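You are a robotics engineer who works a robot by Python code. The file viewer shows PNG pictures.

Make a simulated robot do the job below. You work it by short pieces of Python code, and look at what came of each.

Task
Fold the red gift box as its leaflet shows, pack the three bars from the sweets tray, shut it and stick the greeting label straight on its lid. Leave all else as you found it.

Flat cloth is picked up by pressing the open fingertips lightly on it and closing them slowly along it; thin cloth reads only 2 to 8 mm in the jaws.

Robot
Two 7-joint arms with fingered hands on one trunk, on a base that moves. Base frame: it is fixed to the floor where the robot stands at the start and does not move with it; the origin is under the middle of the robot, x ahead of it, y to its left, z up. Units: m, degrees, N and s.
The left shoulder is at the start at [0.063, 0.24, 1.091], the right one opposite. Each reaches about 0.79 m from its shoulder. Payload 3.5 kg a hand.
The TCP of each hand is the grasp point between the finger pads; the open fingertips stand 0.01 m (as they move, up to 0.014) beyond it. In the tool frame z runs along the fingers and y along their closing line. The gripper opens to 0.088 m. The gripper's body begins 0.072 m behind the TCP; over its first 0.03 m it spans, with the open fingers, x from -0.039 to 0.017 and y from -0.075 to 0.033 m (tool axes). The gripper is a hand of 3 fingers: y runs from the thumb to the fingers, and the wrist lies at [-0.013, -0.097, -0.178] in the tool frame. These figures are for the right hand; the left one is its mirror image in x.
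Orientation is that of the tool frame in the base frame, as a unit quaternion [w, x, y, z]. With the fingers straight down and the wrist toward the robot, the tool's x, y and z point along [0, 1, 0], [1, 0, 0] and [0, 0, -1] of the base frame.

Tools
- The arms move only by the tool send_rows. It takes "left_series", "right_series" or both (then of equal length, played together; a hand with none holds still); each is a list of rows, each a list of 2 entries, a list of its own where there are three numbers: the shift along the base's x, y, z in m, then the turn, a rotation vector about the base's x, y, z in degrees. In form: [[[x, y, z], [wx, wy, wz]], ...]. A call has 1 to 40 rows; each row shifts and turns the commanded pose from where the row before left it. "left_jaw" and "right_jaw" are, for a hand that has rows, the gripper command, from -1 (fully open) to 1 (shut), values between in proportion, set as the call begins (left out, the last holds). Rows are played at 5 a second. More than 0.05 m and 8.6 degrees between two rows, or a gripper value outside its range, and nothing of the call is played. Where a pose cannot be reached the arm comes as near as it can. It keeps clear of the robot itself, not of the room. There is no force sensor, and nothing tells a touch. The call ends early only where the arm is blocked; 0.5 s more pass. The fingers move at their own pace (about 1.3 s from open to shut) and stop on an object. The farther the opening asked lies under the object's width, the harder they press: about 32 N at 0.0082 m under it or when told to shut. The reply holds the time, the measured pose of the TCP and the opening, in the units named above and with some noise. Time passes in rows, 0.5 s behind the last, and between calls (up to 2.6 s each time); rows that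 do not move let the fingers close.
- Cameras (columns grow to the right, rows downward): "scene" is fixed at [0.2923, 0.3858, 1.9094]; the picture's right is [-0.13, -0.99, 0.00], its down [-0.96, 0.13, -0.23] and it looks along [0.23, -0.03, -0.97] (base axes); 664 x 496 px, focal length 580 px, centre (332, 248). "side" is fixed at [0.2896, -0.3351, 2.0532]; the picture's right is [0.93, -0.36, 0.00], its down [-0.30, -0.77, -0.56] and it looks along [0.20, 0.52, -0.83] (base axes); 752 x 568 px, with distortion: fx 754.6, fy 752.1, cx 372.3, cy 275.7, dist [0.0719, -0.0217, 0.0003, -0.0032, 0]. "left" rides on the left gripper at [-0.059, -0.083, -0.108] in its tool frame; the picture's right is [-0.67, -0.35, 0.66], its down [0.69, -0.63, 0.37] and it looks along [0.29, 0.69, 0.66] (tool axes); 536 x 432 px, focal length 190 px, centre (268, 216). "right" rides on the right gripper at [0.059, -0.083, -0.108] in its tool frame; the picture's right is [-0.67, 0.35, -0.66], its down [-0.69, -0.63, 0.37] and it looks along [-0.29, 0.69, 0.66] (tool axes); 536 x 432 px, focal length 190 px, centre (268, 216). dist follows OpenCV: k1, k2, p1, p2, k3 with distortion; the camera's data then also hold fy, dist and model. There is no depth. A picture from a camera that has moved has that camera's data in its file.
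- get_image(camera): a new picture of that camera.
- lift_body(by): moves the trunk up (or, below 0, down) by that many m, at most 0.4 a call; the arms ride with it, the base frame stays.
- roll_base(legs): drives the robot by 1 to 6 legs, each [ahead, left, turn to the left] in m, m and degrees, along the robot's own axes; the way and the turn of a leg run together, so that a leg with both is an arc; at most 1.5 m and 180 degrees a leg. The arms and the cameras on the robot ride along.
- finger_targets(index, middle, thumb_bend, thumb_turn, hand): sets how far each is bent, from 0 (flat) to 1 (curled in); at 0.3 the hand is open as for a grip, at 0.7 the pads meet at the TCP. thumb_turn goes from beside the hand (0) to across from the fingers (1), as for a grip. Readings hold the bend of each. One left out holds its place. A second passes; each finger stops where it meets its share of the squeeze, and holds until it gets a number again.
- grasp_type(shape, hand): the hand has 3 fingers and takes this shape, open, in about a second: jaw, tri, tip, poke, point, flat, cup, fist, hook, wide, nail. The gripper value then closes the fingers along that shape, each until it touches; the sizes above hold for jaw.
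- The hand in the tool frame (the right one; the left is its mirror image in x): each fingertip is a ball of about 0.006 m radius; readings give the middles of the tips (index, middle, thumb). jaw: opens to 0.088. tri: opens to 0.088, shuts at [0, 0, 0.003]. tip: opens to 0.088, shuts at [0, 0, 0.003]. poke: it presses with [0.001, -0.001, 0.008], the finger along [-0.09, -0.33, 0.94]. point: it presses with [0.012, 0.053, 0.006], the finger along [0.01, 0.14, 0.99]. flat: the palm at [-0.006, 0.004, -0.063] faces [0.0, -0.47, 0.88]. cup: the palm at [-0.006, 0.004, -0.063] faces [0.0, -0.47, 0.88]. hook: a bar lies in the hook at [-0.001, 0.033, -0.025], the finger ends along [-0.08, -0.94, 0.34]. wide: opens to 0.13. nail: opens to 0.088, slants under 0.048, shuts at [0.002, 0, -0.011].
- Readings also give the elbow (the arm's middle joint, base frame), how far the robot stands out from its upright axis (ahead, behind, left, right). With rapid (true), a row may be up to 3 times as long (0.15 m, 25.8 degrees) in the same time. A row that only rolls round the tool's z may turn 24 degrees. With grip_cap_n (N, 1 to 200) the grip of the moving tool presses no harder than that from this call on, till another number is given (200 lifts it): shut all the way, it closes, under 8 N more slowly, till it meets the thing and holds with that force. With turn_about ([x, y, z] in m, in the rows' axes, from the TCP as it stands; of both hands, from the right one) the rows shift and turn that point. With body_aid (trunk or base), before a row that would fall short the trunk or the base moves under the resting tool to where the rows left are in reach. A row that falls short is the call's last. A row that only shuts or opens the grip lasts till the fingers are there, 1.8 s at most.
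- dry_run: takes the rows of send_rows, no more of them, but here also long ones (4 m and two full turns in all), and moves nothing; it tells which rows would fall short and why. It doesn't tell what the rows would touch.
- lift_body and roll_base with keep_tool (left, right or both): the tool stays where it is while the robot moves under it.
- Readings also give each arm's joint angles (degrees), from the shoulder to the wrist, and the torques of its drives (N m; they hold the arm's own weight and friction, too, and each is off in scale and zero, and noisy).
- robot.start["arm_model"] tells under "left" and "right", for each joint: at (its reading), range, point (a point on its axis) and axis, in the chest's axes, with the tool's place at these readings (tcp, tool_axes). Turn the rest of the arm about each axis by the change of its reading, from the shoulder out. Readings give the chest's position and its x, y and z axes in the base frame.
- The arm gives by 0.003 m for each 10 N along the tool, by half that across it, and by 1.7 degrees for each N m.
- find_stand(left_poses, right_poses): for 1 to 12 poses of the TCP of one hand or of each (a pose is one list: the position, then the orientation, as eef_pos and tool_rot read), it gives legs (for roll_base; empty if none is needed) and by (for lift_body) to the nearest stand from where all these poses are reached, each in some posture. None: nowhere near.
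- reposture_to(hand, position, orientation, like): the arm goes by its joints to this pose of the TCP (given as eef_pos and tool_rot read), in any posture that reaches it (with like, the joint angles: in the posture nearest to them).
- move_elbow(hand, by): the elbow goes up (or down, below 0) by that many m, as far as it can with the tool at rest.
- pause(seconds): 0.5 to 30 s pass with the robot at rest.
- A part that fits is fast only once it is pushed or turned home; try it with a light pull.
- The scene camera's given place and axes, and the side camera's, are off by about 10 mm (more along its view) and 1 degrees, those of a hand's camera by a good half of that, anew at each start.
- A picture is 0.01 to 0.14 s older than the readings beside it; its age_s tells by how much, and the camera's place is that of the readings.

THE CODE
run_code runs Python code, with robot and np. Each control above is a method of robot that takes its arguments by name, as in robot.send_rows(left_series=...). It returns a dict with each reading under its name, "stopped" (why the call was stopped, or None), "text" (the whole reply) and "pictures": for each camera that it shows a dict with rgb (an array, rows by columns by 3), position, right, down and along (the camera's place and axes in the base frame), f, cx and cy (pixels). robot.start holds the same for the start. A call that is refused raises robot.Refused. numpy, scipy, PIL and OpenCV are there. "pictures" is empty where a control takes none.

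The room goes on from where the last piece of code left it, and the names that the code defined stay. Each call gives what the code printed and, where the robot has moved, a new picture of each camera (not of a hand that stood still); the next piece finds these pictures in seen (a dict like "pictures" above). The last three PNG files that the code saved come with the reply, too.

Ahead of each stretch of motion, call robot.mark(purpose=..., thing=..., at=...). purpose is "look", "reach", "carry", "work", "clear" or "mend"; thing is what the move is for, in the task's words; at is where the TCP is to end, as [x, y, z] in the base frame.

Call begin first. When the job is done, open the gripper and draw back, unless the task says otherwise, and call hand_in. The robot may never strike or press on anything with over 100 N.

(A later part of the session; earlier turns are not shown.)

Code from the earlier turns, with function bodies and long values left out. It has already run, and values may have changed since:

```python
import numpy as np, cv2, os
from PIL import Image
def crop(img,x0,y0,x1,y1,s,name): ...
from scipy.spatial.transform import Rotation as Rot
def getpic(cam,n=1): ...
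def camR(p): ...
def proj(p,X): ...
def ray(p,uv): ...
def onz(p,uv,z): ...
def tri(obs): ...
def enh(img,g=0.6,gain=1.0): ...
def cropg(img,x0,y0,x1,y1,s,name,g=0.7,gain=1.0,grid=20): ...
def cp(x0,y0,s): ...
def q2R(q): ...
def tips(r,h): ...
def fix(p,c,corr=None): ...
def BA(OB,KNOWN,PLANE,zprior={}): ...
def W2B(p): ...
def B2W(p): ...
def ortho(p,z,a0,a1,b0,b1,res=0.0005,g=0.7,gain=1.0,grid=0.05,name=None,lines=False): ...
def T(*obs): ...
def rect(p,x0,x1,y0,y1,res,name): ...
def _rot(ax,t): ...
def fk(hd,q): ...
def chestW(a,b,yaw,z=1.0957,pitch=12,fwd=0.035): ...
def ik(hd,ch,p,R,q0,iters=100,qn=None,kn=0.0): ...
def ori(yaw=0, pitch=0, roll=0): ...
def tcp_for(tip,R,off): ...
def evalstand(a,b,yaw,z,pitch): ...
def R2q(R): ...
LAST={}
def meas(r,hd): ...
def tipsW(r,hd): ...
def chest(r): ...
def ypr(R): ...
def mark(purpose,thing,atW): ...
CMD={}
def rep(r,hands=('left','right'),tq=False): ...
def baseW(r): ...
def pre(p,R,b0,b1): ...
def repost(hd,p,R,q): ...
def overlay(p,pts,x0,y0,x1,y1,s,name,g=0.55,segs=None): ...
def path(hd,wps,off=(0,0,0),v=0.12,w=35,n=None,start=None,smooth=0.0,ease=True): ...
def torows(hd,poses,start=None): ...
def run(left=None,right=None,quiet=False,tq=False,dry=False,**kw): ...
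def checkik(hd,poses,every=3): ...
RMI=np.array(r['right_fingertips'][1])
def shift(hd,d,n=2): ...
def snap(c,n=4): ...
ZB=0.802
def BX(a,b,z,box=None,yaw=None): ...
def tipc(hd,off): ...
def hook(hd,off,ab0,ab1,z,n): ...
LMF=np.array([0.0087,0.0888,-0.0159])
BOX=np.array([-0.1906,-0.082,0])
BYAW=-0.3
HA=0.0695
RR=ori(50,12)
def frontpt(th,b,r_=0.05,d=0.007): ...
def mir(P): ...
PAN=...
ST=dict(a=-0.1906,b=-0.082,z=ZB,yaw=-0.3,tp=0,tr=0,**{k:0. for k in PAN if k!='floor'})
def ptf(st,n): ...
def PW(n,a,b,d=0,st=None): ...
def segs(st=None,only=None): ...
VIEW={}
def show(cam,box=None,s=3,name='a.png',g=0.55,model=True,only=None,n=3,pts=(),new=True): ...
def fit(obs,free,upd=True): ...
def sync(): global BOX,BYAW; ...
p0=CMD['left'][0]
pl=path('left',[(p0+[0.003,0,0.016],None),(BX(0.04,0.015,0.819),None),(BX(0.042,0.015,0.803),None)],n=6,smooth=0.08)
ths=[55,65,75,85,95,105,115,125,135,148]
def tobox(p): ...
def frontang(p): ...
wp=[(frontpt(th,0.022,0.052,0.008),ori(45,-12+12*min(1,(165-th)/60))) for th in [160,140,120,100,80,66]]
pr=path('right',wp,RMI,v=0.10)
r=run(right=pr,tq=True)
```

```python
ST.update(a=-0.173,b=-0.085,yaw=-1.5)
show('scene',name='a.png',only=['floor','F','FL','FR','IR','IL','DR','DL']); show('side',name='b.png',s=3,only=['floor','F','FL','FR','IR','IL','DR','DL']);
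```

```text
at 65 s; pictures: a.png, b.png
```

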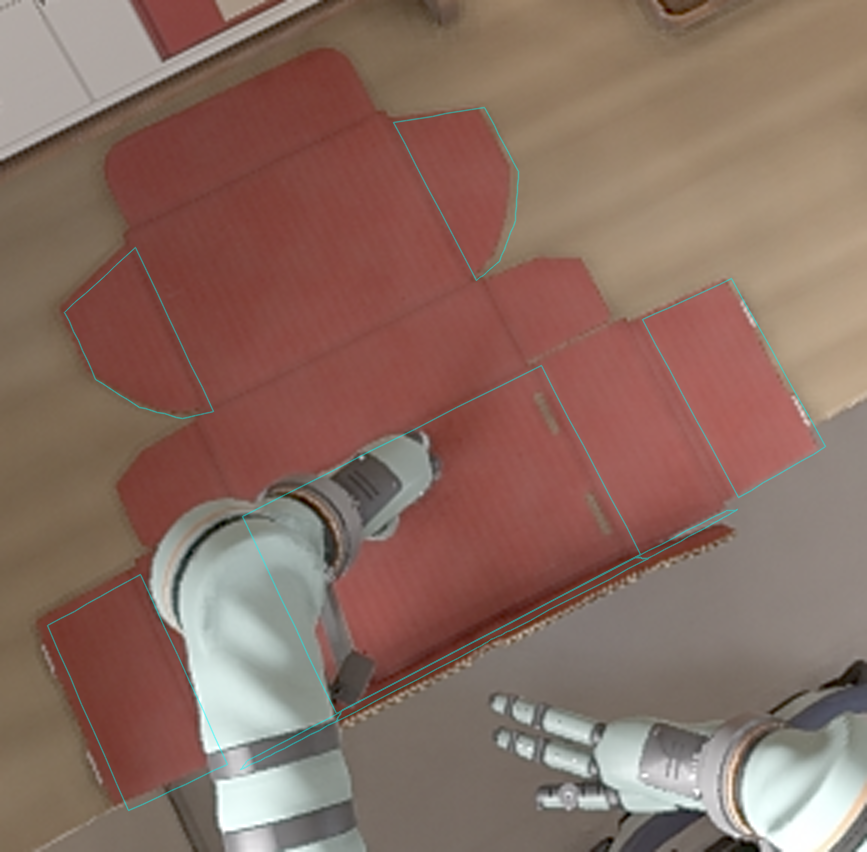

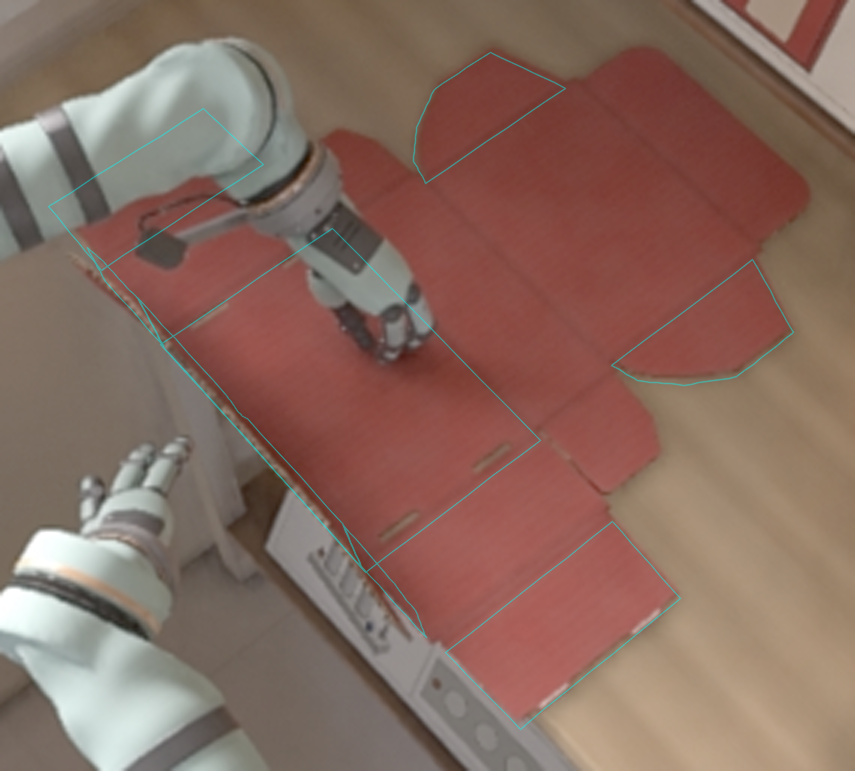

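```python
from scipy.optimize import minimize
def masks(p):
    im=np.asarray(p['rgb'],float)+2; R_,G_,B_=im[...,0],im[...,1],im[...,2]
    red=np.clip((R_/G_-1.55)/0.7,0,1)*(B_/G_>0.8)*(R_>18)
    robot_=(G_/R_>0.93)|(R_<30)
    robot_=cv2.dilate(robot_.astype(np.uint8),np.ones((3,3),np.uint8))>0
    return red,np.where(robot_,0.0,1.0)
def sil(p,st,box,s=3):
    m=np.zeros(((box[3]-box[1])*s,(box[2]-box[0])*s),np.uint8); R0=camR(p)
    for n in PAN:
        R,t=ptf(st,n); P_=W2B(np.array([(a,b,-0.001) for a,b in PAN[n][3]])@R.T+t)
        dep=(P_-p['position'])@R0[2]
        if dep.min()<0.015:
            Q=[]
            for i in range(len(P_)):
                j=(i+1)%len(P_)
                if dep[i]>=0.015: Q.append(P_[i])
                if (dep[i]>=0.015)!=(dep[j]>=0.015): Q.append(P_[i]+(P_[j]-P_[i])*(0.015-dep[i])/(dep[j]-dep[i]))
            if len(Q)<3: continue
            P_=np.array(Q)
        u=(proj(p,P_)-box[:2]+0.5)*s-0.5
        cv2.fillPoly(m,[np.round(u*16).astype(np.int32)],255,cv2.LINE_8,4)
    return cv2.resize(m,None,fx=1/s,fy=1/s,interpolation=cv2.INTER_AREA)/255.
def autofit(free,cams=('scene','side'),upd=True,new=True):
    D=[]
    for c in cams:
        p=snap(c,3) if new else VIEW[c][0]; H,Wd=p['rgb'].shape[:2]
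        if c in('scene','side'):
            u=proj(p,np.array([x for sg_ in segs() for x in sg_])); box=np.array([max(0,u[:,0].min()-25),max(0,u[:,1].min()-25),min(Wd,u[:,0].max()+25),min(H,u[:,1].max()+25)]).astype(int)
        else: box=np.array([0,0,Wd,H])
        red,w=masks(p); sl=(slice(box[1],box[3]),slice(box[0],box[2])); D.append((p,box,red[sl],w[sl],1.0 if c in('scene','side') else 0.1))
    sc_=np.array([0.001 if k in('a','b','z') else (0.3 if k in('yaw','tp','tr') else 2.0) for k in free]); x0=np.array([ST[k] for k in free],float)
    def cost(x):
        st=dict(ST); st.update(zip(free,x0+x*sc_)); return sum(k*(w*(sil(p,st,box,2 if k<1 else 3)-red)**2).sum() for p,box,red,w,k in D)+0.05*(x**2).sum()
    x=np.zeros(len(free)); c0=cost(x); cb=c0
    for step in (4,2,1,0.5,0.25):
        for it in range(8):
            imp=False
            for i in range(len(free)):
                for sg in (1,-1):
                    y=x.copy(); y[i]+=sg*step; cy=cost(y)
                    if cy<cb: x,cb,imp=y,cy,True; break
            if not imp: break
    out=dict(zip(free,map(float,x0+x*sc_)))
    print('fit',{k:round(v,4 if k in('a','b','z') else 1) for k,v in out.items()},'cost %.0f->%.0f'%(c0,cb))
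    if upd: ST.update(out); sync()
ST['F']=76
autofit(['a','b','yaw','F'])
fit([('left',(420,84),'F',-.137,-.011),('left',(497,139),'F',-.137,.011),('left',(177,812),'floor',.0363,.1025),('left',(129,324),'floor',.0363,-.1025),('left',(242,238),'floor',-.0363,-.1025)],['a','b','yaw','F'],False)
```

```text
fit {'a': -0.171, 'b': -0.08, 'yaw': -1.5, 'F': 92.5} cost 11851->10091
{'a': -0.1699, 'b': -0.084, 'yaw': -2.2, 'F': 78.8} res [-0.1 -0.5  0.   0.2 -0.2  0.3  0.2 -0.4 -0.3 -0.1]
at 65 s; pictures: none, as the robot has not moved
```

```python
ST.update(F=78)
ims=[]
for c,bx in (('scene',(160,160,470,460)),('side',(160,180,470,480))):
    p=snap(c,3); red,w=masks(p); im=p['rgb']
    m=sil(p,ST,np.array(bx),3); sl=(slice(bx[1],bx[3]),slice(bx[0],bx[2]))
    ims.append(np.stack([red[sl],m,1-w[sl]],2)*255)
    u=proj(p,W2B([PW('lid',.2,0),PW('IR',0,-.21),[-0.05,-0.35,0.8],[-0.3,-0.33,0.8],[0.05,0.15,0.8]])).astype(int); print(c,[np.round(im[v,x]).tolist() for x,v in u])
Image.fromarray(np.hstack(ims).astype(np.uint8)).save('a.png')
```

```text
scene [[77.0, 27.0, 22.0], [121.0, 45.0, 41.0], [110.0, 84.0, 59.0], [92.0, 80.0, 74.0], [66.0, 49.0, 32.0]]
side [[75.0, 25.0, 20.0], [120.0, 42.0, 38.0], [109.0, 81.0, 57.0], [70.0, 62.0, 59.0], [64.0, 45.0, 29.0]]
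at 65 s; pictures: a.png
```

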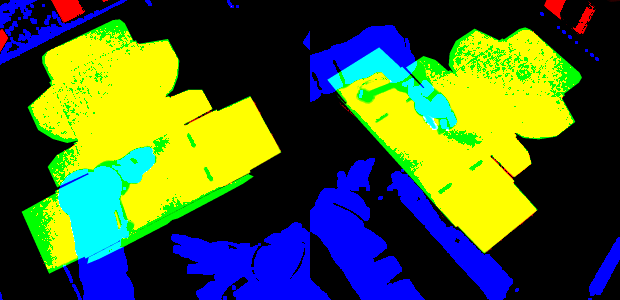

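```python
def masks(p):
    im=np.asarray(p['rgb'],float)+1.5; R_,G_,B_=im[...,0],im[...,1],im[...,2]
    red=np.clip((R_/G_-1.6)/0.75,0,1)*(R_>12)
    robot_=(G_/R_>0.93)|((R_<35)&(R_/G_<1.5))
    robot_=cv2.dilate(robot_.astype(np.uint8),np.ones((3,3),np.uint8))>0
    return red,np.where(robot_,0.0,1.0)
autofit(['a','b','yaw','F'])
DA=Rot.from_euler('z',5.5,degrees=True).apply([0.07,0,0])
RR=ori(85,3)
tR=np.array([-0.062,-0.275,0.86])
pr=path('right',[(tipc('right',RMI)+[-0.005,-0.015,0.055],None),(np.array([-0.2,-0.24,0.905]),ori(72,2)),(tR-DA,RR)],RMI,n=13,smooth=0.2)
RL=ori(-2,8)
tL=PW('F',-0.112,0.035); tL[2]=0.90
p0=CMD['left'][0]
pl=path('left',[(p0+[0,0,0.05],None),(p0+[-0.02,0,0.095],ori(-60,0)),(tL-DA,RL)],n=14,smooth=0.2)
checkik('right',pr); checkik('left',pl)
mark('reach','red gift box back wall',tR-RR@RMI)
r=run(pl,pr,quiet=True)
r=robot.roll_base(legs=[[0.07,0,0]]); LAST['r']=r
for hd in CMD: CMD[hd]=meas(r,hd)
r=robot.finger_targets(thumb_bend=1.0,thumb_turn=0.0,index=0.0,middle=0.0,hand='right'); rep(r); print(r['right_fingertips'],baseW(r))
```

```text
fit {'a': -0.1685, 'b': -0.0795, 'yaw': -2.1, 'F': 79.5} cost 4271->3266
right ik err 0.0001 margin 24 [ 34.  26. -54. 120.  53. -91.  53.] end [ 44.  42. -44.  76. 110. -70. -40.] elbow [-0.38 -0.63  1.06]
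left ik err 0.0000 margin 7 [ -0.  21. -21. 137.  32. -98.  54.] end [ -0.  21. -21. 137.  32. -98.  54.] elbow [-0.66  0.09  0.93]
L t71.5 p[-0.2417 -0.0412  0.9019] ypr[-2.   7.9  0.1] w0.0029 err[-1.5  0.4 -0.5] 0.0deg
   q [  -1   20  -20  138   32 -100   53] elb [-0.59  0.09  0.93] bend [0.68, 0.69, 0.68, 1.0] tips [[-0.2349, -0.0468, 0.8987], [-0.2342, -0.0325, 0.9003], [-0.2491, -0.0415, 0.8981]]
R t71.5 p[-0.0744 -0.359   0.839 ] ypr[85.3  3.   0.1] w0.0405 err[ 0.1 -0.3  0.8] 0.0deg
   q [ 43  42 -44  77 110 -70 -39] elb [-0.31 -0.62  1.06] bend [0.0, 0.0, 1.0, 0.06] tips [[-0.0779, -0.2788, 0.8641], [-0.0577, -0.2722, 0.8595], [-0.1058, -0.3214, 0.8858]]
[[0.0101, 0.0809, -0.0208], [-0.0094, 0.0889, -0.0158], [0.0345, 0.0373, -0.0448]] (np.float64(-0.5959408022381577), np.float64(-0.24051563466462042), np.float64(5.412594997389888))
at 72 s; pictures: scene, right, left, side
```

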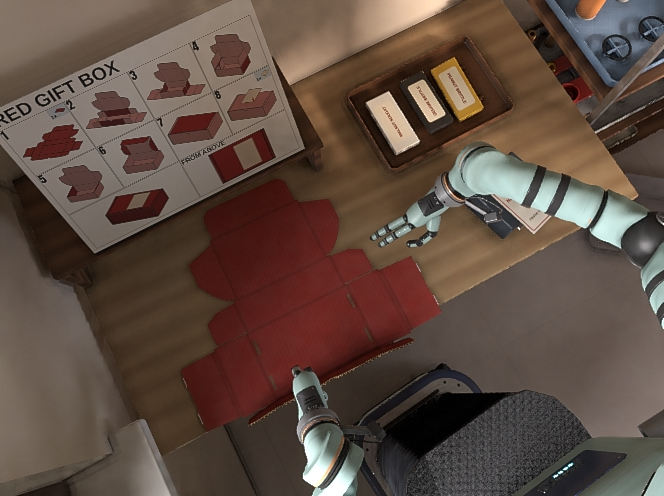

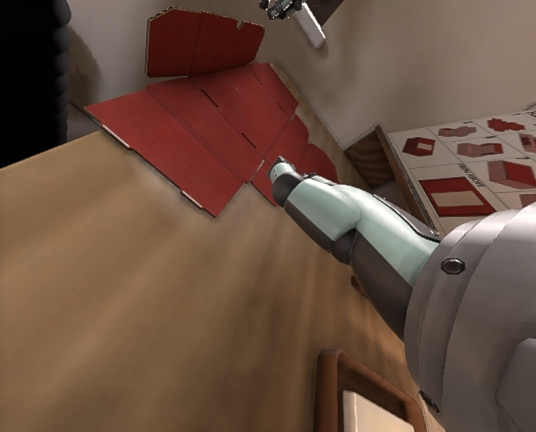

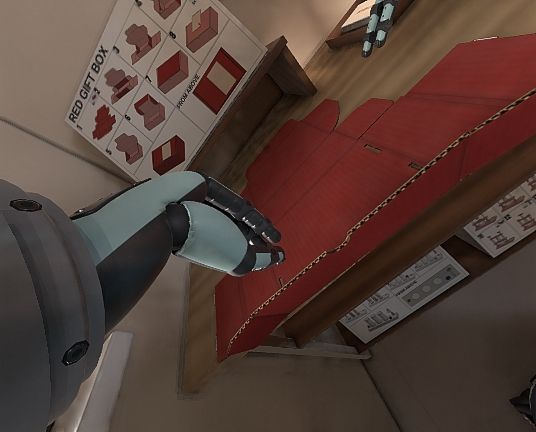

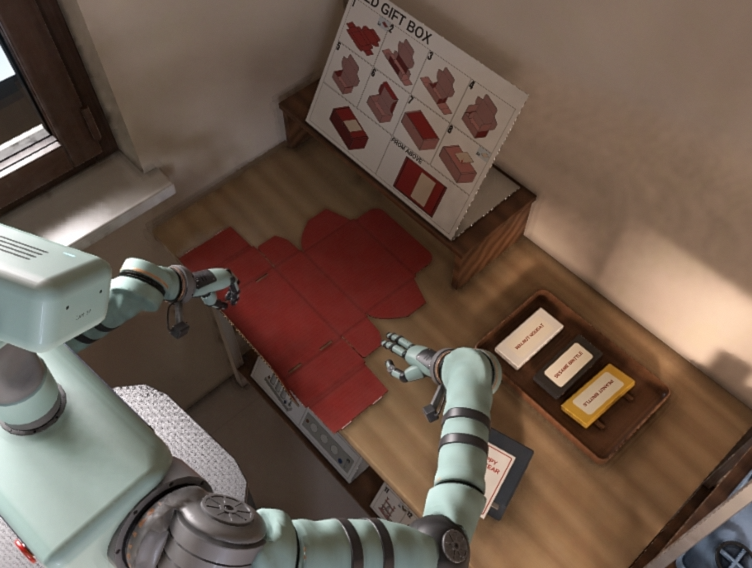

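```python
r=robot.finger_targets(thumb_bend=1.0,thumb_turn=1.0,hand='right'); LAST['r']=r; print(r['right_fingertips'])
ST['b']=-0.081; sync()
RL=ori(-2,10)
g=PW('F',-0.110,0.035,-0.001); print(g)
mark('reach','red gift box front wall',g)
pl=[CMD['left']]*3+path('left',[(g+[-0.006,0,0.035],RL),(g,RL)],n=6)
checkik('left',pl)
r=run(pl,left_jaw=0.25)
r=run([CMD['left']],left_jaw=1.0,grip_cap_n=20)
pl=path('left',[(g+[-0.023,0,0],ori(1,12))],n=4)
mark('carry','red gift box',pl[-1][0])
r=run(pl); print(r['right_fingertips'])
ST.update(a=-0.188,yaw=0); autofit(['a','b','yaw','F'])
```

```text
[[0.0101, 0.0809, -0.0208], [-0.0094, 0.0889, -0.0158], [0.0309, 0.0343, -0.0398]]
[-0.24502897 -0.04317029  0.84163959]
left ik err 0.0002 margin 7 [ -0.  20. -20. 137.  32. -99.  53.] end [ -6.  24. -26. 129.  18. -78.  50.] elbow [-0.62  0.1   0.94]
L t75.3 p[-0.2489 -0.0422  0.8418] ypr[-1.9  9.8  0.2] w0.0316 err[-3.9  0.9  0.2] 0.3deg
   q [ -7  23 -26 130  18 -79  50] elb [-0.62  0.1   0.93] bend [0.55, 0.55, 0.55, 1.0] tips [[-0.2264, -0.0481, 0.842], [-0.2262, -0.0338, 0.8424], [-0.2715, -0.0415, 0.8359]]
L t77.2 p[-0.2488 -0.0423  0.842 ] ypr[-1.8 10.   0. ] w0.0000 err[-3.8  0.9  0.4] 0.2deg
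   q [ -7  23 -26 130  18 -79  50] elb [-0.62  0.1   0.93] bend [0.7, 0.71, 0.68, 1.0] tips [[-0.2469, -0.0474, 0.8388], [-0.2446, -0.0332, 0.8413], [-0.2548, -0.042, 0.8393]]
L t79.0 p[-0.2702 -0.0424  0.8427] ypr[ 1.1 12.1 -0.2] w0.0000 err[-2.2  0.7  1.1] 0.2deg
   q [-12  23 -27 133  10 -75  52] elb [-0.66  0.09  0.94] bend [0.7, 0.71, 0.68, 1.0] tips [[-0.2679, -0.0475, 0.8396], [-0.2662, -0.0332, 0.8399], [-0.2777, -0.0431, 0.839]]
[[0.0101, 0.0809, -0.0208], [-0.0094, 0.0889, -0.0158], [0.0313, 0.0341, -0.039]]
fit {'a': -0.1913, 'b': -0.0775, 'yaw': -0.8, 'F': 77.0} cost 4188->2175
at 79 s; pictures: scene, left, side
```

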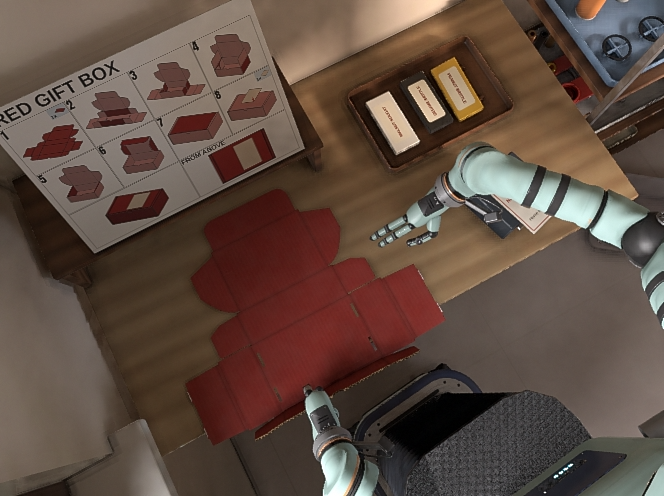

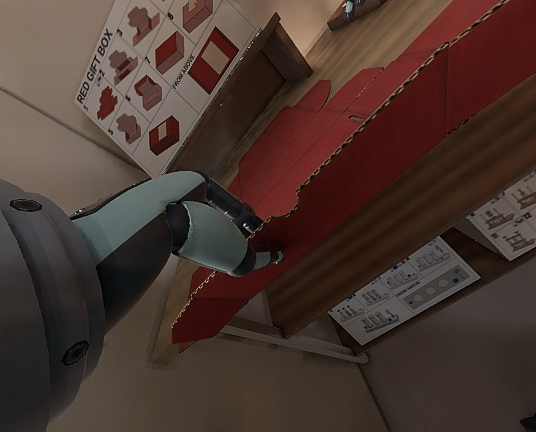

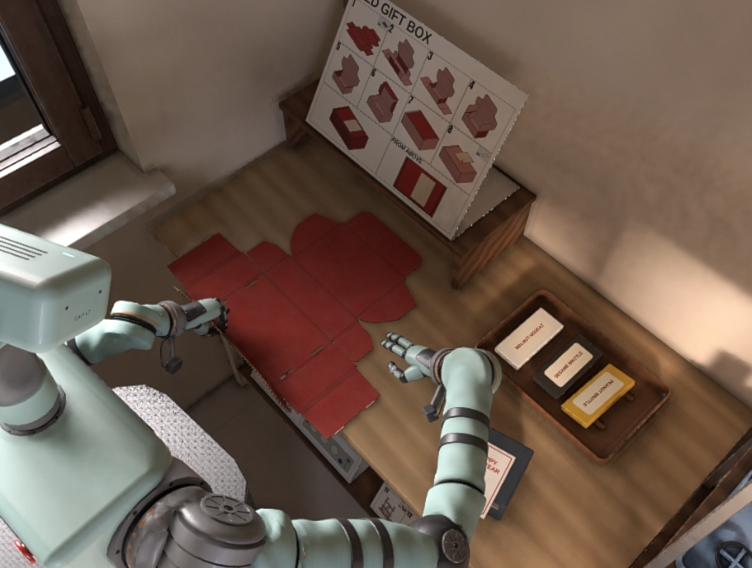

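```python
print(LAST['r']['right_bend'])
mark('reach','red gift box back wall',CMD['right'][0])
r=robot.grasp_type(shape='point',hand='right'); print(r['right_fingertips'],r['right_bend'])
r=robot.finger_targets(index=0.0,middle=0.0,hand='right'); print(r['right_fingertips'],r['right_bend']); LAST['r']=r
# tilt the blank about the table's edge by the pinched front wall
PIV=np.array([-0.224,0,0.80])
p0,R0=CMD['left']; pm=p0+[-0.003,0,0]
def tilt(t):
    Rt=Rot.from_euler('y',-t,degrees=True).as_matrix(); d=pm-PIV; d[1]=0
    return p0+(Rt@d-d)+np.array([-0.003,0,-0.002])*min(1,t/5),Rt@R0
pl=[tilt(t) for t in [2,5,8,11,13,14]]
checkik('left',pl)
mark('work','red gift box',pl[-1][0])
r=run(pl); print(r['right_fingertips'],r['right_bend'])
ST.update(tp=14,B=-7,a=-0.192,z=0.810); autofit(['a','b','z','yaw','tp','B','tr'])
show('right',(60,0,400,260),3,'a.png'); show('side',s=3,name='b.png');
```

```text
[0.0, 0.0, 0.99, 0.07]
[[0.0122, 0.0562, -0.0009], [-0.0087, -0.0064, -0.0429], [0.0151, 0.0263, -0.0225]] [0.26, 0.96, 1.0, 0.62]
[[0.0102, 0.0803, -0.0187], [-0.0083, 0.0216, -0.0072], [0.0143, 0.0251, -0.0232]] [0.0, 0.63, 0.97, 0.86]
left ik err 0.0000 margin 12 [-13.  23. -28. 132.   7. -71.  52.] end [-21.  24. -30. 127. -19. -47.  57.] elbow [-0.7   0.09  0.96]
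L t82.9 p[-0.28   -0.0428  0.8269] ypr[ 1.  26.1 -0.1] w0.0000 err[-0.3  0.3 -0.1] 0.2deg
   q [-22  24 -30 128 -20 -47  58] elb [-0.7   0.09  0.96] bend [0.7, 0.71, 0.68, 1.0] tips [[-0.2771, -0.0479, 0.8244], [-0.2755, -0.0335, 0.8252], [-0.2855, -0.043, 0.8229]]
[[0.0103, 0.0802, -0.021], [-0.0083, 0.0822, -0.0115], [0.0143, 0.0251, -0.0232]] [0.01, 0.06, 1.0, 0.61]
fit {'a': -0.1935, 'b': -0.078, 'z': 0.813, 'yaw': -0.6, 'tp': 15.2, 'B': 0.0, 'tr': 0.4} cost 5830->3259
at 83 s; pictures: scene, left, side, a.png, b.png
```

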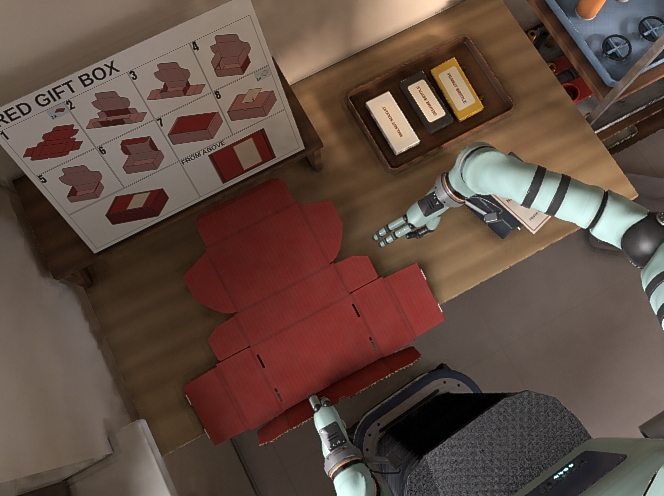

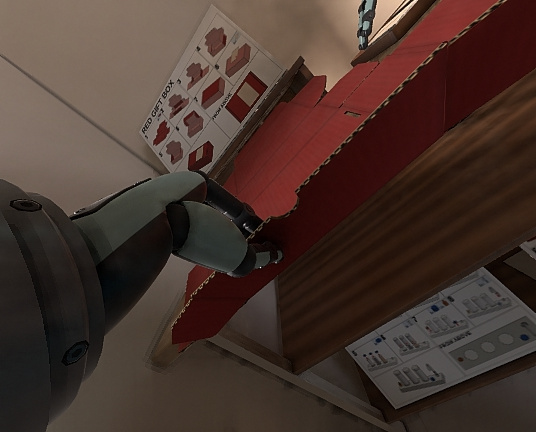

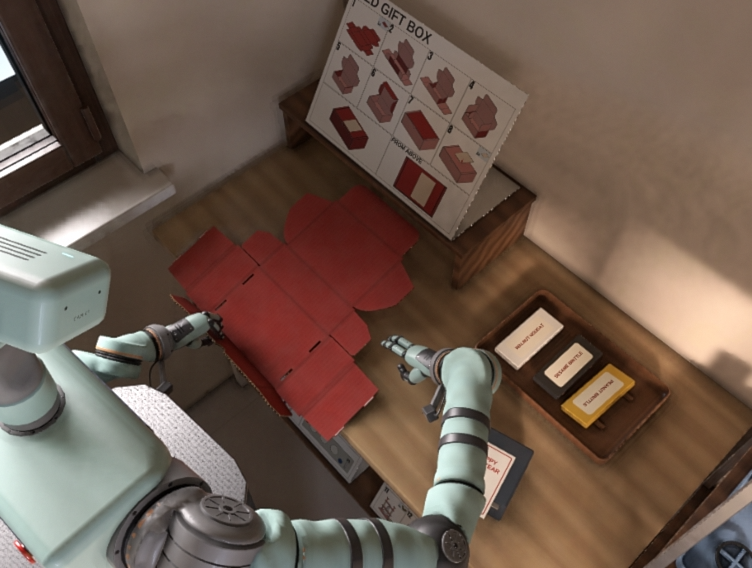

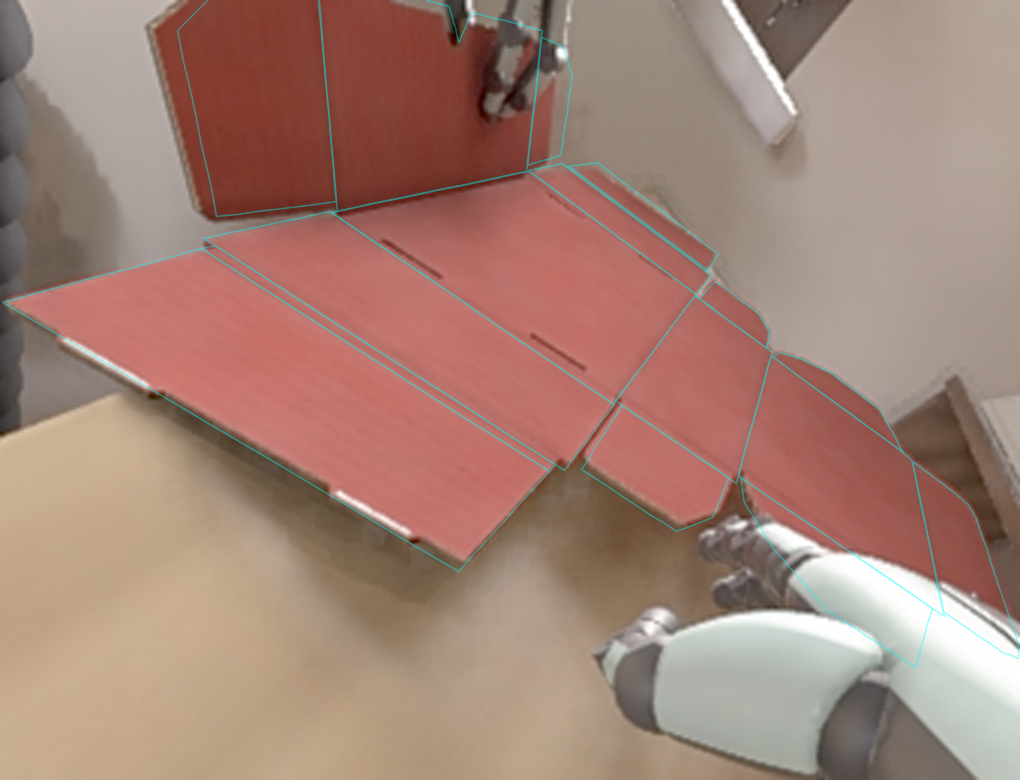

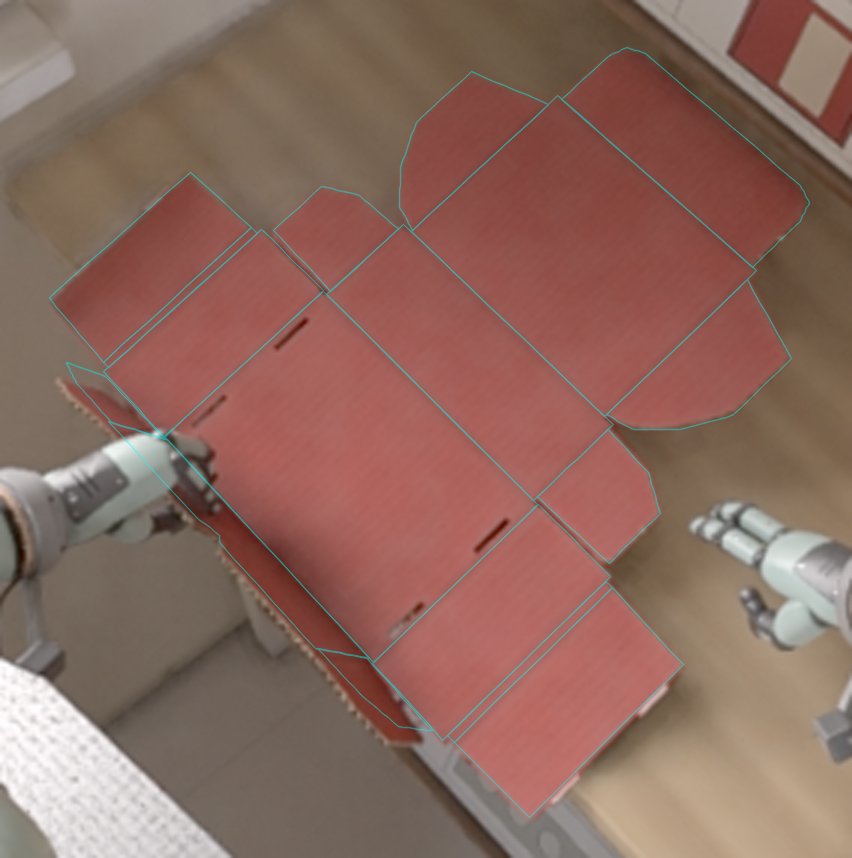

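```python
ST['F']=72
RIF=np.array([0.0101,0.0809,-0.0208]); RMI=np.array([-0.0094,0.0889,-0.0158])
tg=PW('B',0.120,-0.096,-0.002); print(tg,PW('B',0.138,-0.096,-0.002))
wp=[(np.array([tg[0],-0.268,0.828]),ori(87,4)),(np.array([tg[0],-0.23,0.828]),ori(88,10)),(np.array([tg[0],tg[1],0.8315]),ori(90,13))]
pr=path('right',wp,RIF,v=0.07,smooth=0.15)
checkik('right',pr)
mark('reach','red gift box back wall',pr[-1][0])
r=run(right=pr); print(r['right_fingertips'])
autofit(['a','b','z','yaw','tp','B','tr','BR'])
show('right',(60,0,400,260),2.5,'a.png',model=False); show('side',s=3,name='b.png');
```

```text
[-0.07798746 -0.17519628  0.84180513] [-0.06061811 -0.17537818  0.84652454]
right ik err 0.0002 margin 44 [ 47.  21. -42.  53. 113. -67. -59.] end [ 47.  21. -42.  53. 113. -67. -59.] elbow [-0.3  -0.52  1.02]
R t86.6 p[-0.0681 -0.2499  0.7941] ypr[89.7 12.8 -0. ] w0.0420 err[-0.2 -0.6  1.1] 0.4deg
   q [ 46  22 -41  54 112 -67 -58] elb [-0.3  -0.52  1.02] bend [0.0, 0.0, 1.0, 0.59] tips [[-0.0783, -0.1748, 0.8357], [-0.059, -0.1668, 0.8296], [-0.0823, -0.2305, 0.8223]]
[[0.0106, 0.0825, -0.0239], [-0.0086, 0.089, -0.0161], [0.0143, 0.0251, -0.0232]]
fit {'a': -0.1945, 'b': -0.0765, 'z': 0.8145, 'yaw': 0.6, 'tp': 18.6, 'B': 1.0, 'tr': -0.9, 'BR': 10.0} cost 6624->4468
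at 87 s; pictures: scene, right, side, a.png, b.png
```

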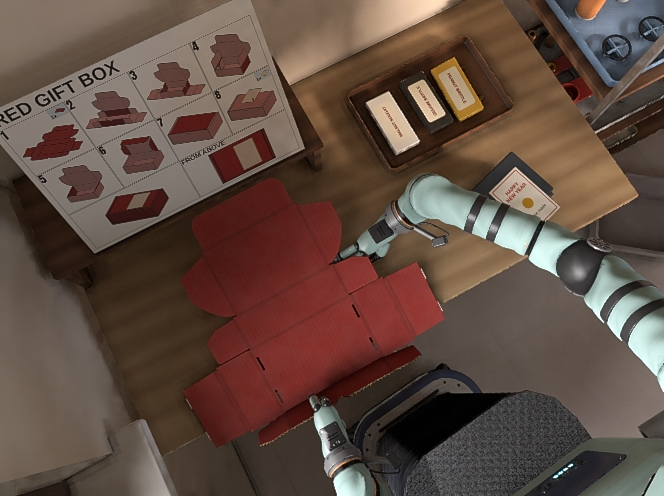

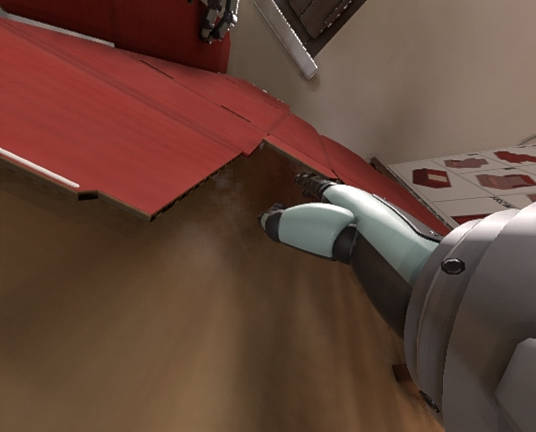

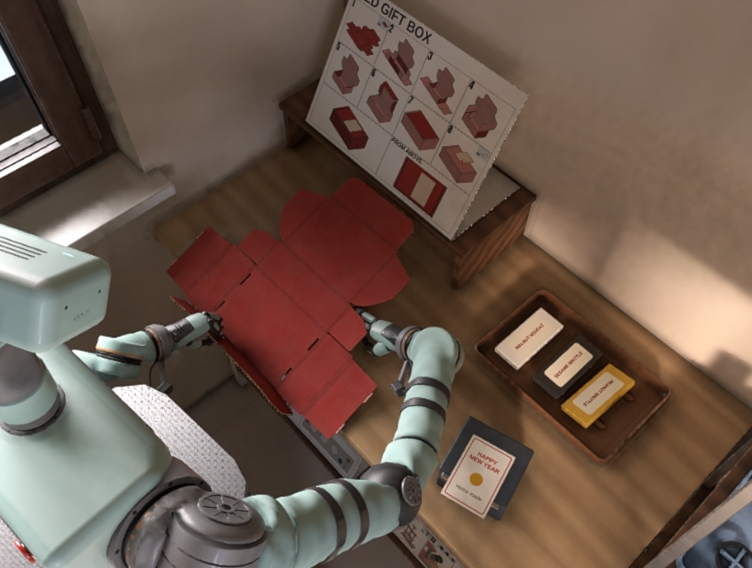

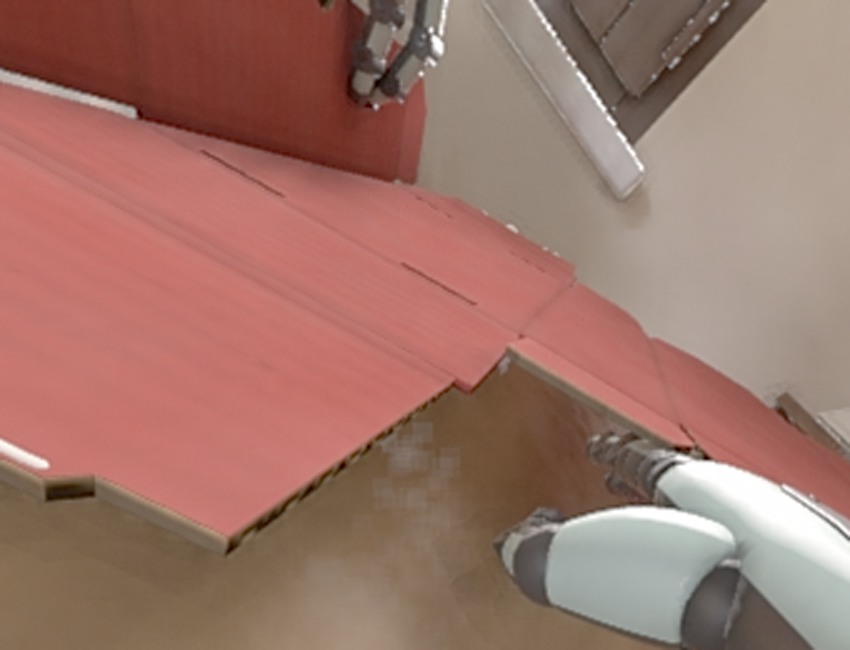

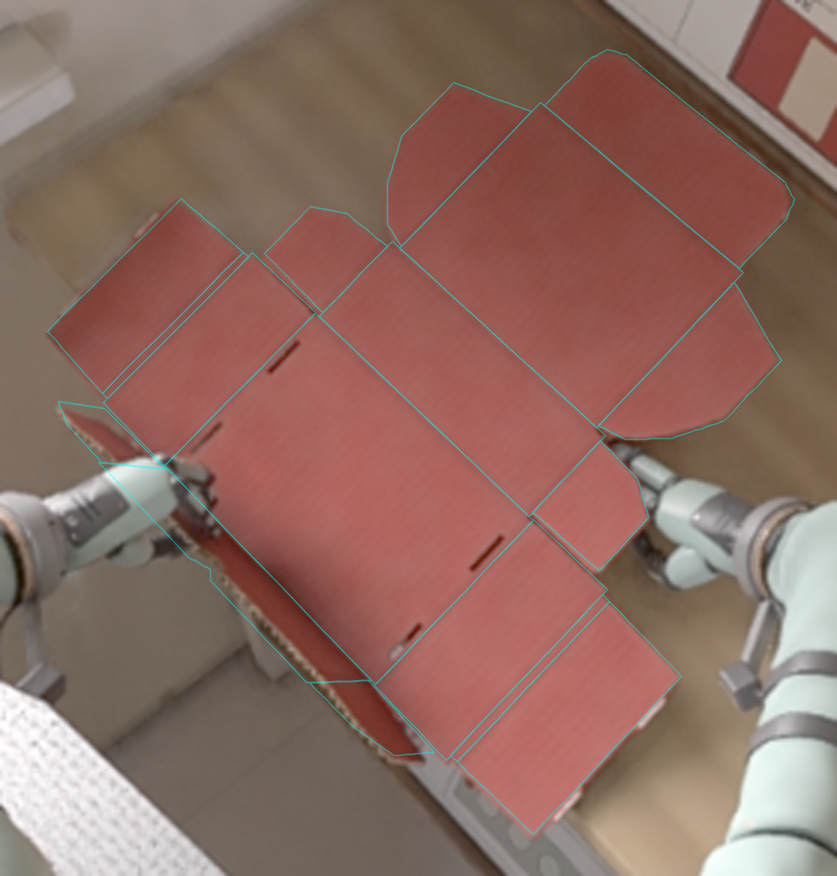

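```python
p0,R0=CMD['left']
RP=ori(-15,-12,6)
pin=np.array([-0.192+0.012,-0.078-0.052,0.0])
mark('clear','red gift box front wall',p0+[-0.02,0,0.035])
pl=[CMD['left']]*3+path('left',[(p0+[-0.019,0,0.032],R0),(p0+[-0.008,-0.005,0.062],ori(-4,14)),(np.array([-0.25,-0.105,0.915]),ori(-12,0,3))],n=9,smooth=0.15)
checkik('left',pl)
r=run(pl,left_jaw=0.2,grip_cap_n=200)
r=robot.grasp_type(shape='flat',hand='left'); LAST['r']=r
autofit(['a','b','z','yaw','tp','B','tr','BR'])
show('side',s=3,name='b.png'); print(pin-RP@LMF)
```

```text
left ik err 0.0024 margin 2 [-11.  24. -27. 142.  19. -85.  50.] end [   7.    7.  -25.  135.   40. -122.   52.] elbow [-0.54  0.02  0.92]
L t90.7 p[-0.249  -0.1048  0.9145] ypr[-11.9   0.    3. ] w0.0351 err[ 1.   0.2 -0.5] 0.1deg
   q [   8   10  -28  136   41 -122   56] elb [-0.54  0.04  0.92] bend [0.54, 0.54, 0.54, 1.0] tips [[-0.2273, -0.1145, 0.9107], [-0.2232, -0.1008, 0.9122], [-0.2722, -0.0996, 0.9109]]
fit {'a': -0.2225, 'b': -0.0465, 'z': 0.7977, 'yaw': 5.4, 'tp': 12.6, 'B': 1.0, 'tr': -1.0, 'BR': 2.5} cost 24012->4728
[-0.26941111 -0.11531484  0.00198467]
at 92 s; pictures: scene, left, side, b.png
```

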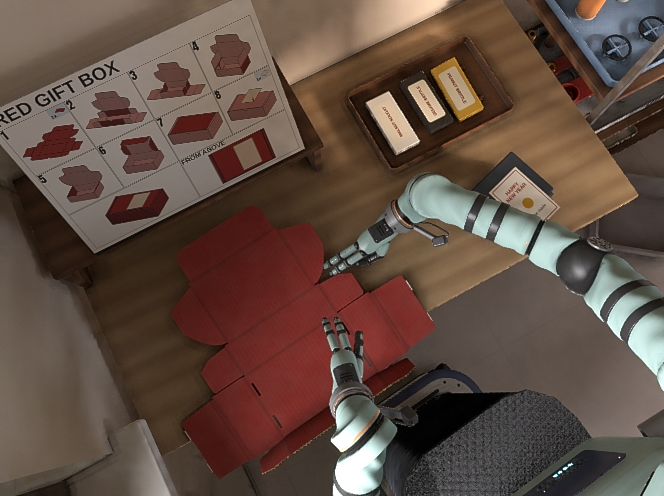

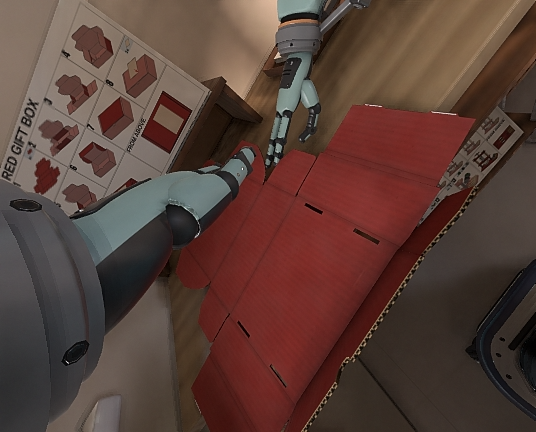

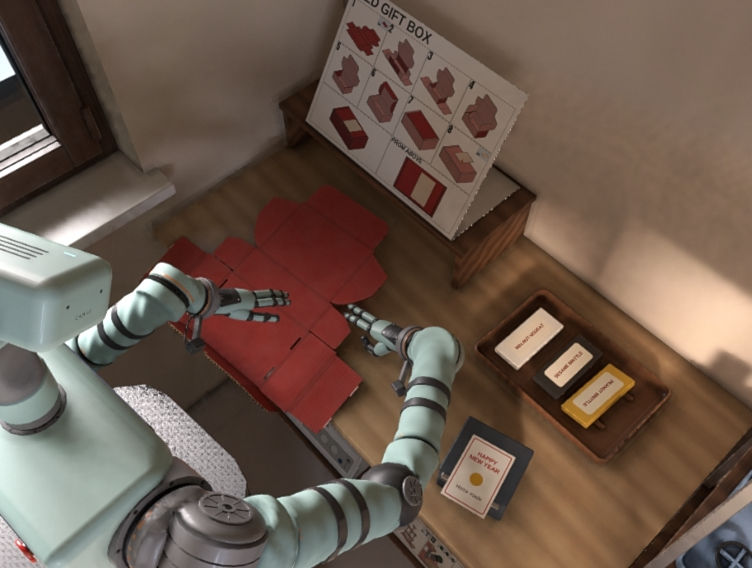

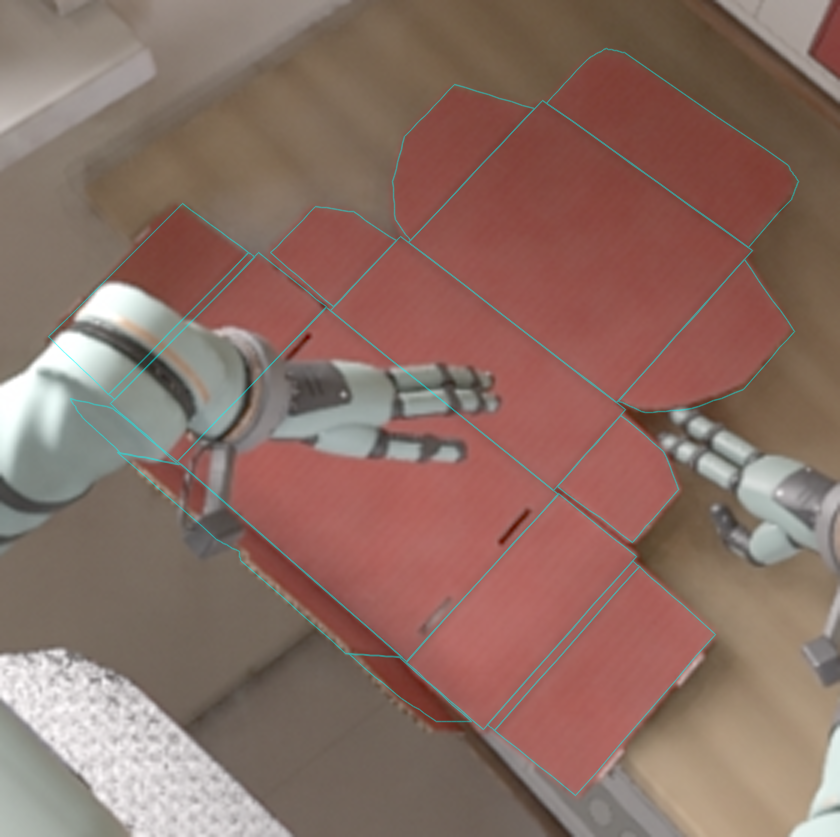

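```python
autofit(['a','b','z','yaw','tp','tr'],cams=('scene','side','left'))
RP=ori(-12,-12,5)
c0=PW('floor',0,-0.05); pin=np.array([-0.2245,c0[1],0.8015]); print(c0,pin,PW('floor',-0.003,-0.05))
pl=path('left',[(pin+[-0.003,0,0.03],RP),(pin,RP)],LMF,v=0.09,smooth=0.15)
checkik('left',pl)
mark('mend','red gift box floor',pl[-1][0])
r=run(pl,tq=True)
autofit(['a','b','z','yaw','tp','tr','B'],cams=('scene','side'))
show('side',s=3,name='b.png');
```

```text
fit {'a': -0.2233, 'b': -0.0485, 'z': 0.8047, 'yaw': 5.7, 'tp': 11.1, 'tr': -1.0} cost 4268->3881
[-0.21845998 -0.09826191  0.80564918] [-0.2245     -0.09826191  0.8015    ] [-0.22138955 -0.09855432  0.8050729 ]
left ik err 0.0002 margin 9 [   7.   11.  -28.  135.   41. -121.   56.] end [  -2.   19.  -35.  127.   33. -107.   55.] elbow [-0.6   0.08  0.93]
L t94.5 p[-0.3149 -0.0881  0.8052] ypr[-12.1 -11.4   5.1] w0.0000 err[-0.4  0.2  1.6] 0.6deg
   q [  -2   21  -36  128   33 -108   57] elb [-0.6   0.08  0.93] bend [0.0, 0.0, 0.32, 0.0] tips [[-0.2351, -0.1152, 0.8089], [-0.2213, -0.0982, 0.8064], [-0.2685, -0.1345, 0.8318]]
   tq [2.81, 1.4, 0.32, 3.07, 0.14, 0.03, -0.18]
fit {'a': -0.2228, 'b': -0.048, 'z': 0.7977, 'yaw': 6.1, 'tp': 5.9, 'tr': -0.1, 'B': -6.5} cost 8093->2623
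at 94 s; pictures: scene, left, side, b.png
```

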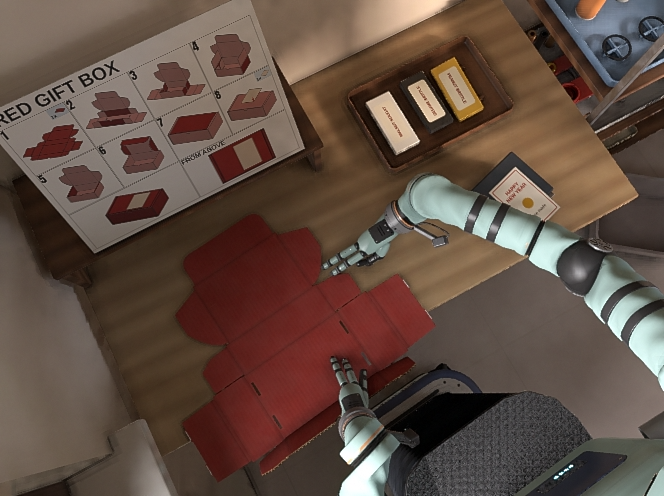

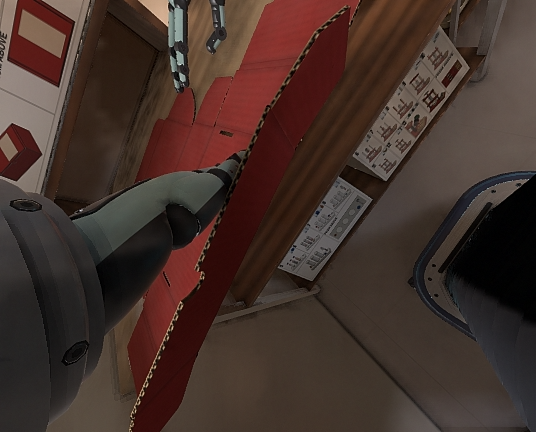

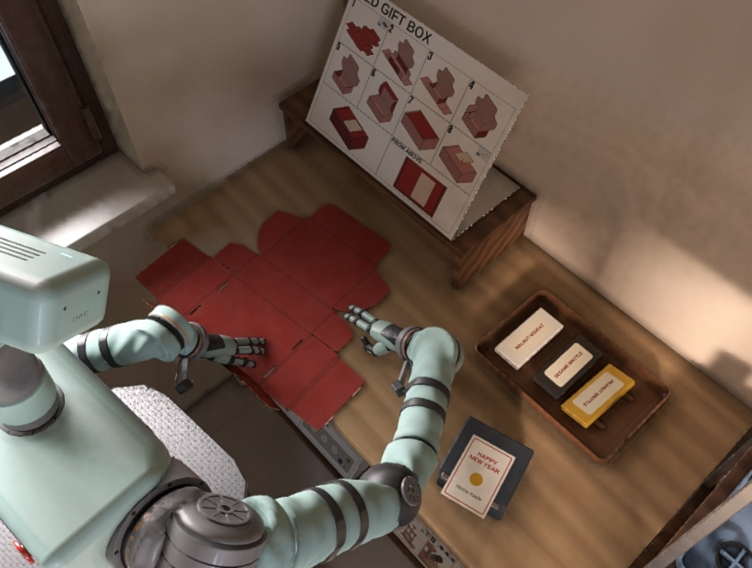

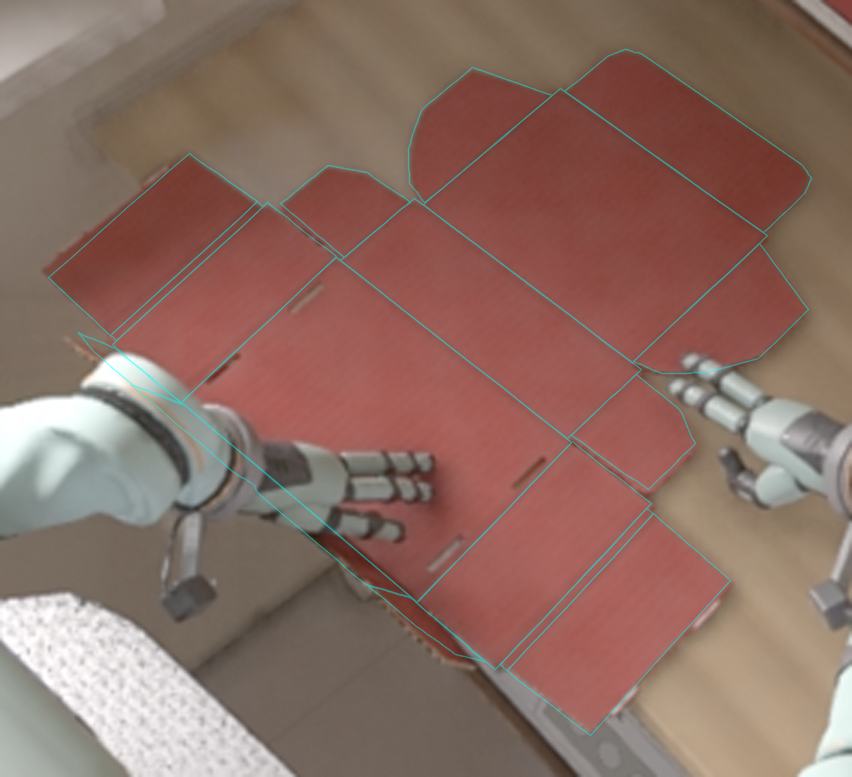

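```python
ST.update(z=ZB,tp=0,tr=0,B=0,BR=0,F=77); autofit(['a','b','yaw','F'])
RP=ori(-12,-20,0)
pin=PW('floor',0.031,-0.072); print(pin)
pl=path('left',[(tipc('left',LMF)+[0.005,-0.002,0.016],None),(pin+[0,0,0.016],RP)],LMF,n=6,smooth=0.1)
tg=PW('B',0.118,-0.205); print(tg)
pr=path('right',[(np.array([tg[0]+0.008,tg[1]+0.01,0.835]),ori(92,7)),(np.array([tg[0]-0.003,tg[1],0.822]),ori(94,5))],RIF,n=6)
checkik('left',pl); checkik('right',pr)
mark('mend','red gift box floor',pl[-1][0])
r=run(pl,pr,quiet=True)
r=robot.finger_targets(index=0.47,middle=0.0,hand='left'); rep(r); print(r['left_fingertips'])
```

```text
fit {'a': -0.223, 'b': -0.048, 'yaw': 6.1, 'F': 67.0} cost 3096->2119
[-0.18446492 -0.11626454  0.802     ]
[-0.0837171  -0.23917864  0.802     ]
left ik err 0.0002 margin 16 [   0.   18.  -34.  128.   36. -112.   57.] end [   8.    8.  -25.  119.   52. -129.   60.] elbow [-0.54  0.03  0.92]
right ik err 0.0002 margin 45 [ 47.  22. -41.  52. 113. -69. -58.] end [ 47.  29. -43.  57. 113. -75. -56.] elbow [-0.3  -0.55  1.04]
L t97.2 p[-0.2721 -0.1055  0.8327] ypr[-11.9 -19.9  -0.1] w0.0387 err[ 1.1  0.7 -0.7] 0.2deg
   q [  10   12  -28  120   54 -128   64] elb [-0.53  0.05  0.92] bend [0.44, 0.0, 0.33, 0.05] tips [[-0.2434, -0.1162, 0.8183], [-0.1841, -0.115, 0.8162], [-0.2213, -0.1502, 0.854]]
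R t97.2 p[-0.0715 -0.318   0.7947] ypr[94.   5.  -0.3] w0.0409 err[-0.3 -0.9  0.5] 0.3deg
   q [ 46  30 -43  60 112 -74 -54] elb [-0.3  -0.56  1.04] bend [0.0, 0.0, 1.0, 0.61] tips [[-0.0874, -0.2403, 0.8221], [-0.069, -0.2312, 0.8194], [-0.0875, -0.2961, 0.8199]]
[[-0.0045, 0.0334, 0.0033], [0.009, 0.0884, -0.0144], [-0.0332, 0.0482, -0.04]]
at 97 s; pictures: scene, right, left, side
```

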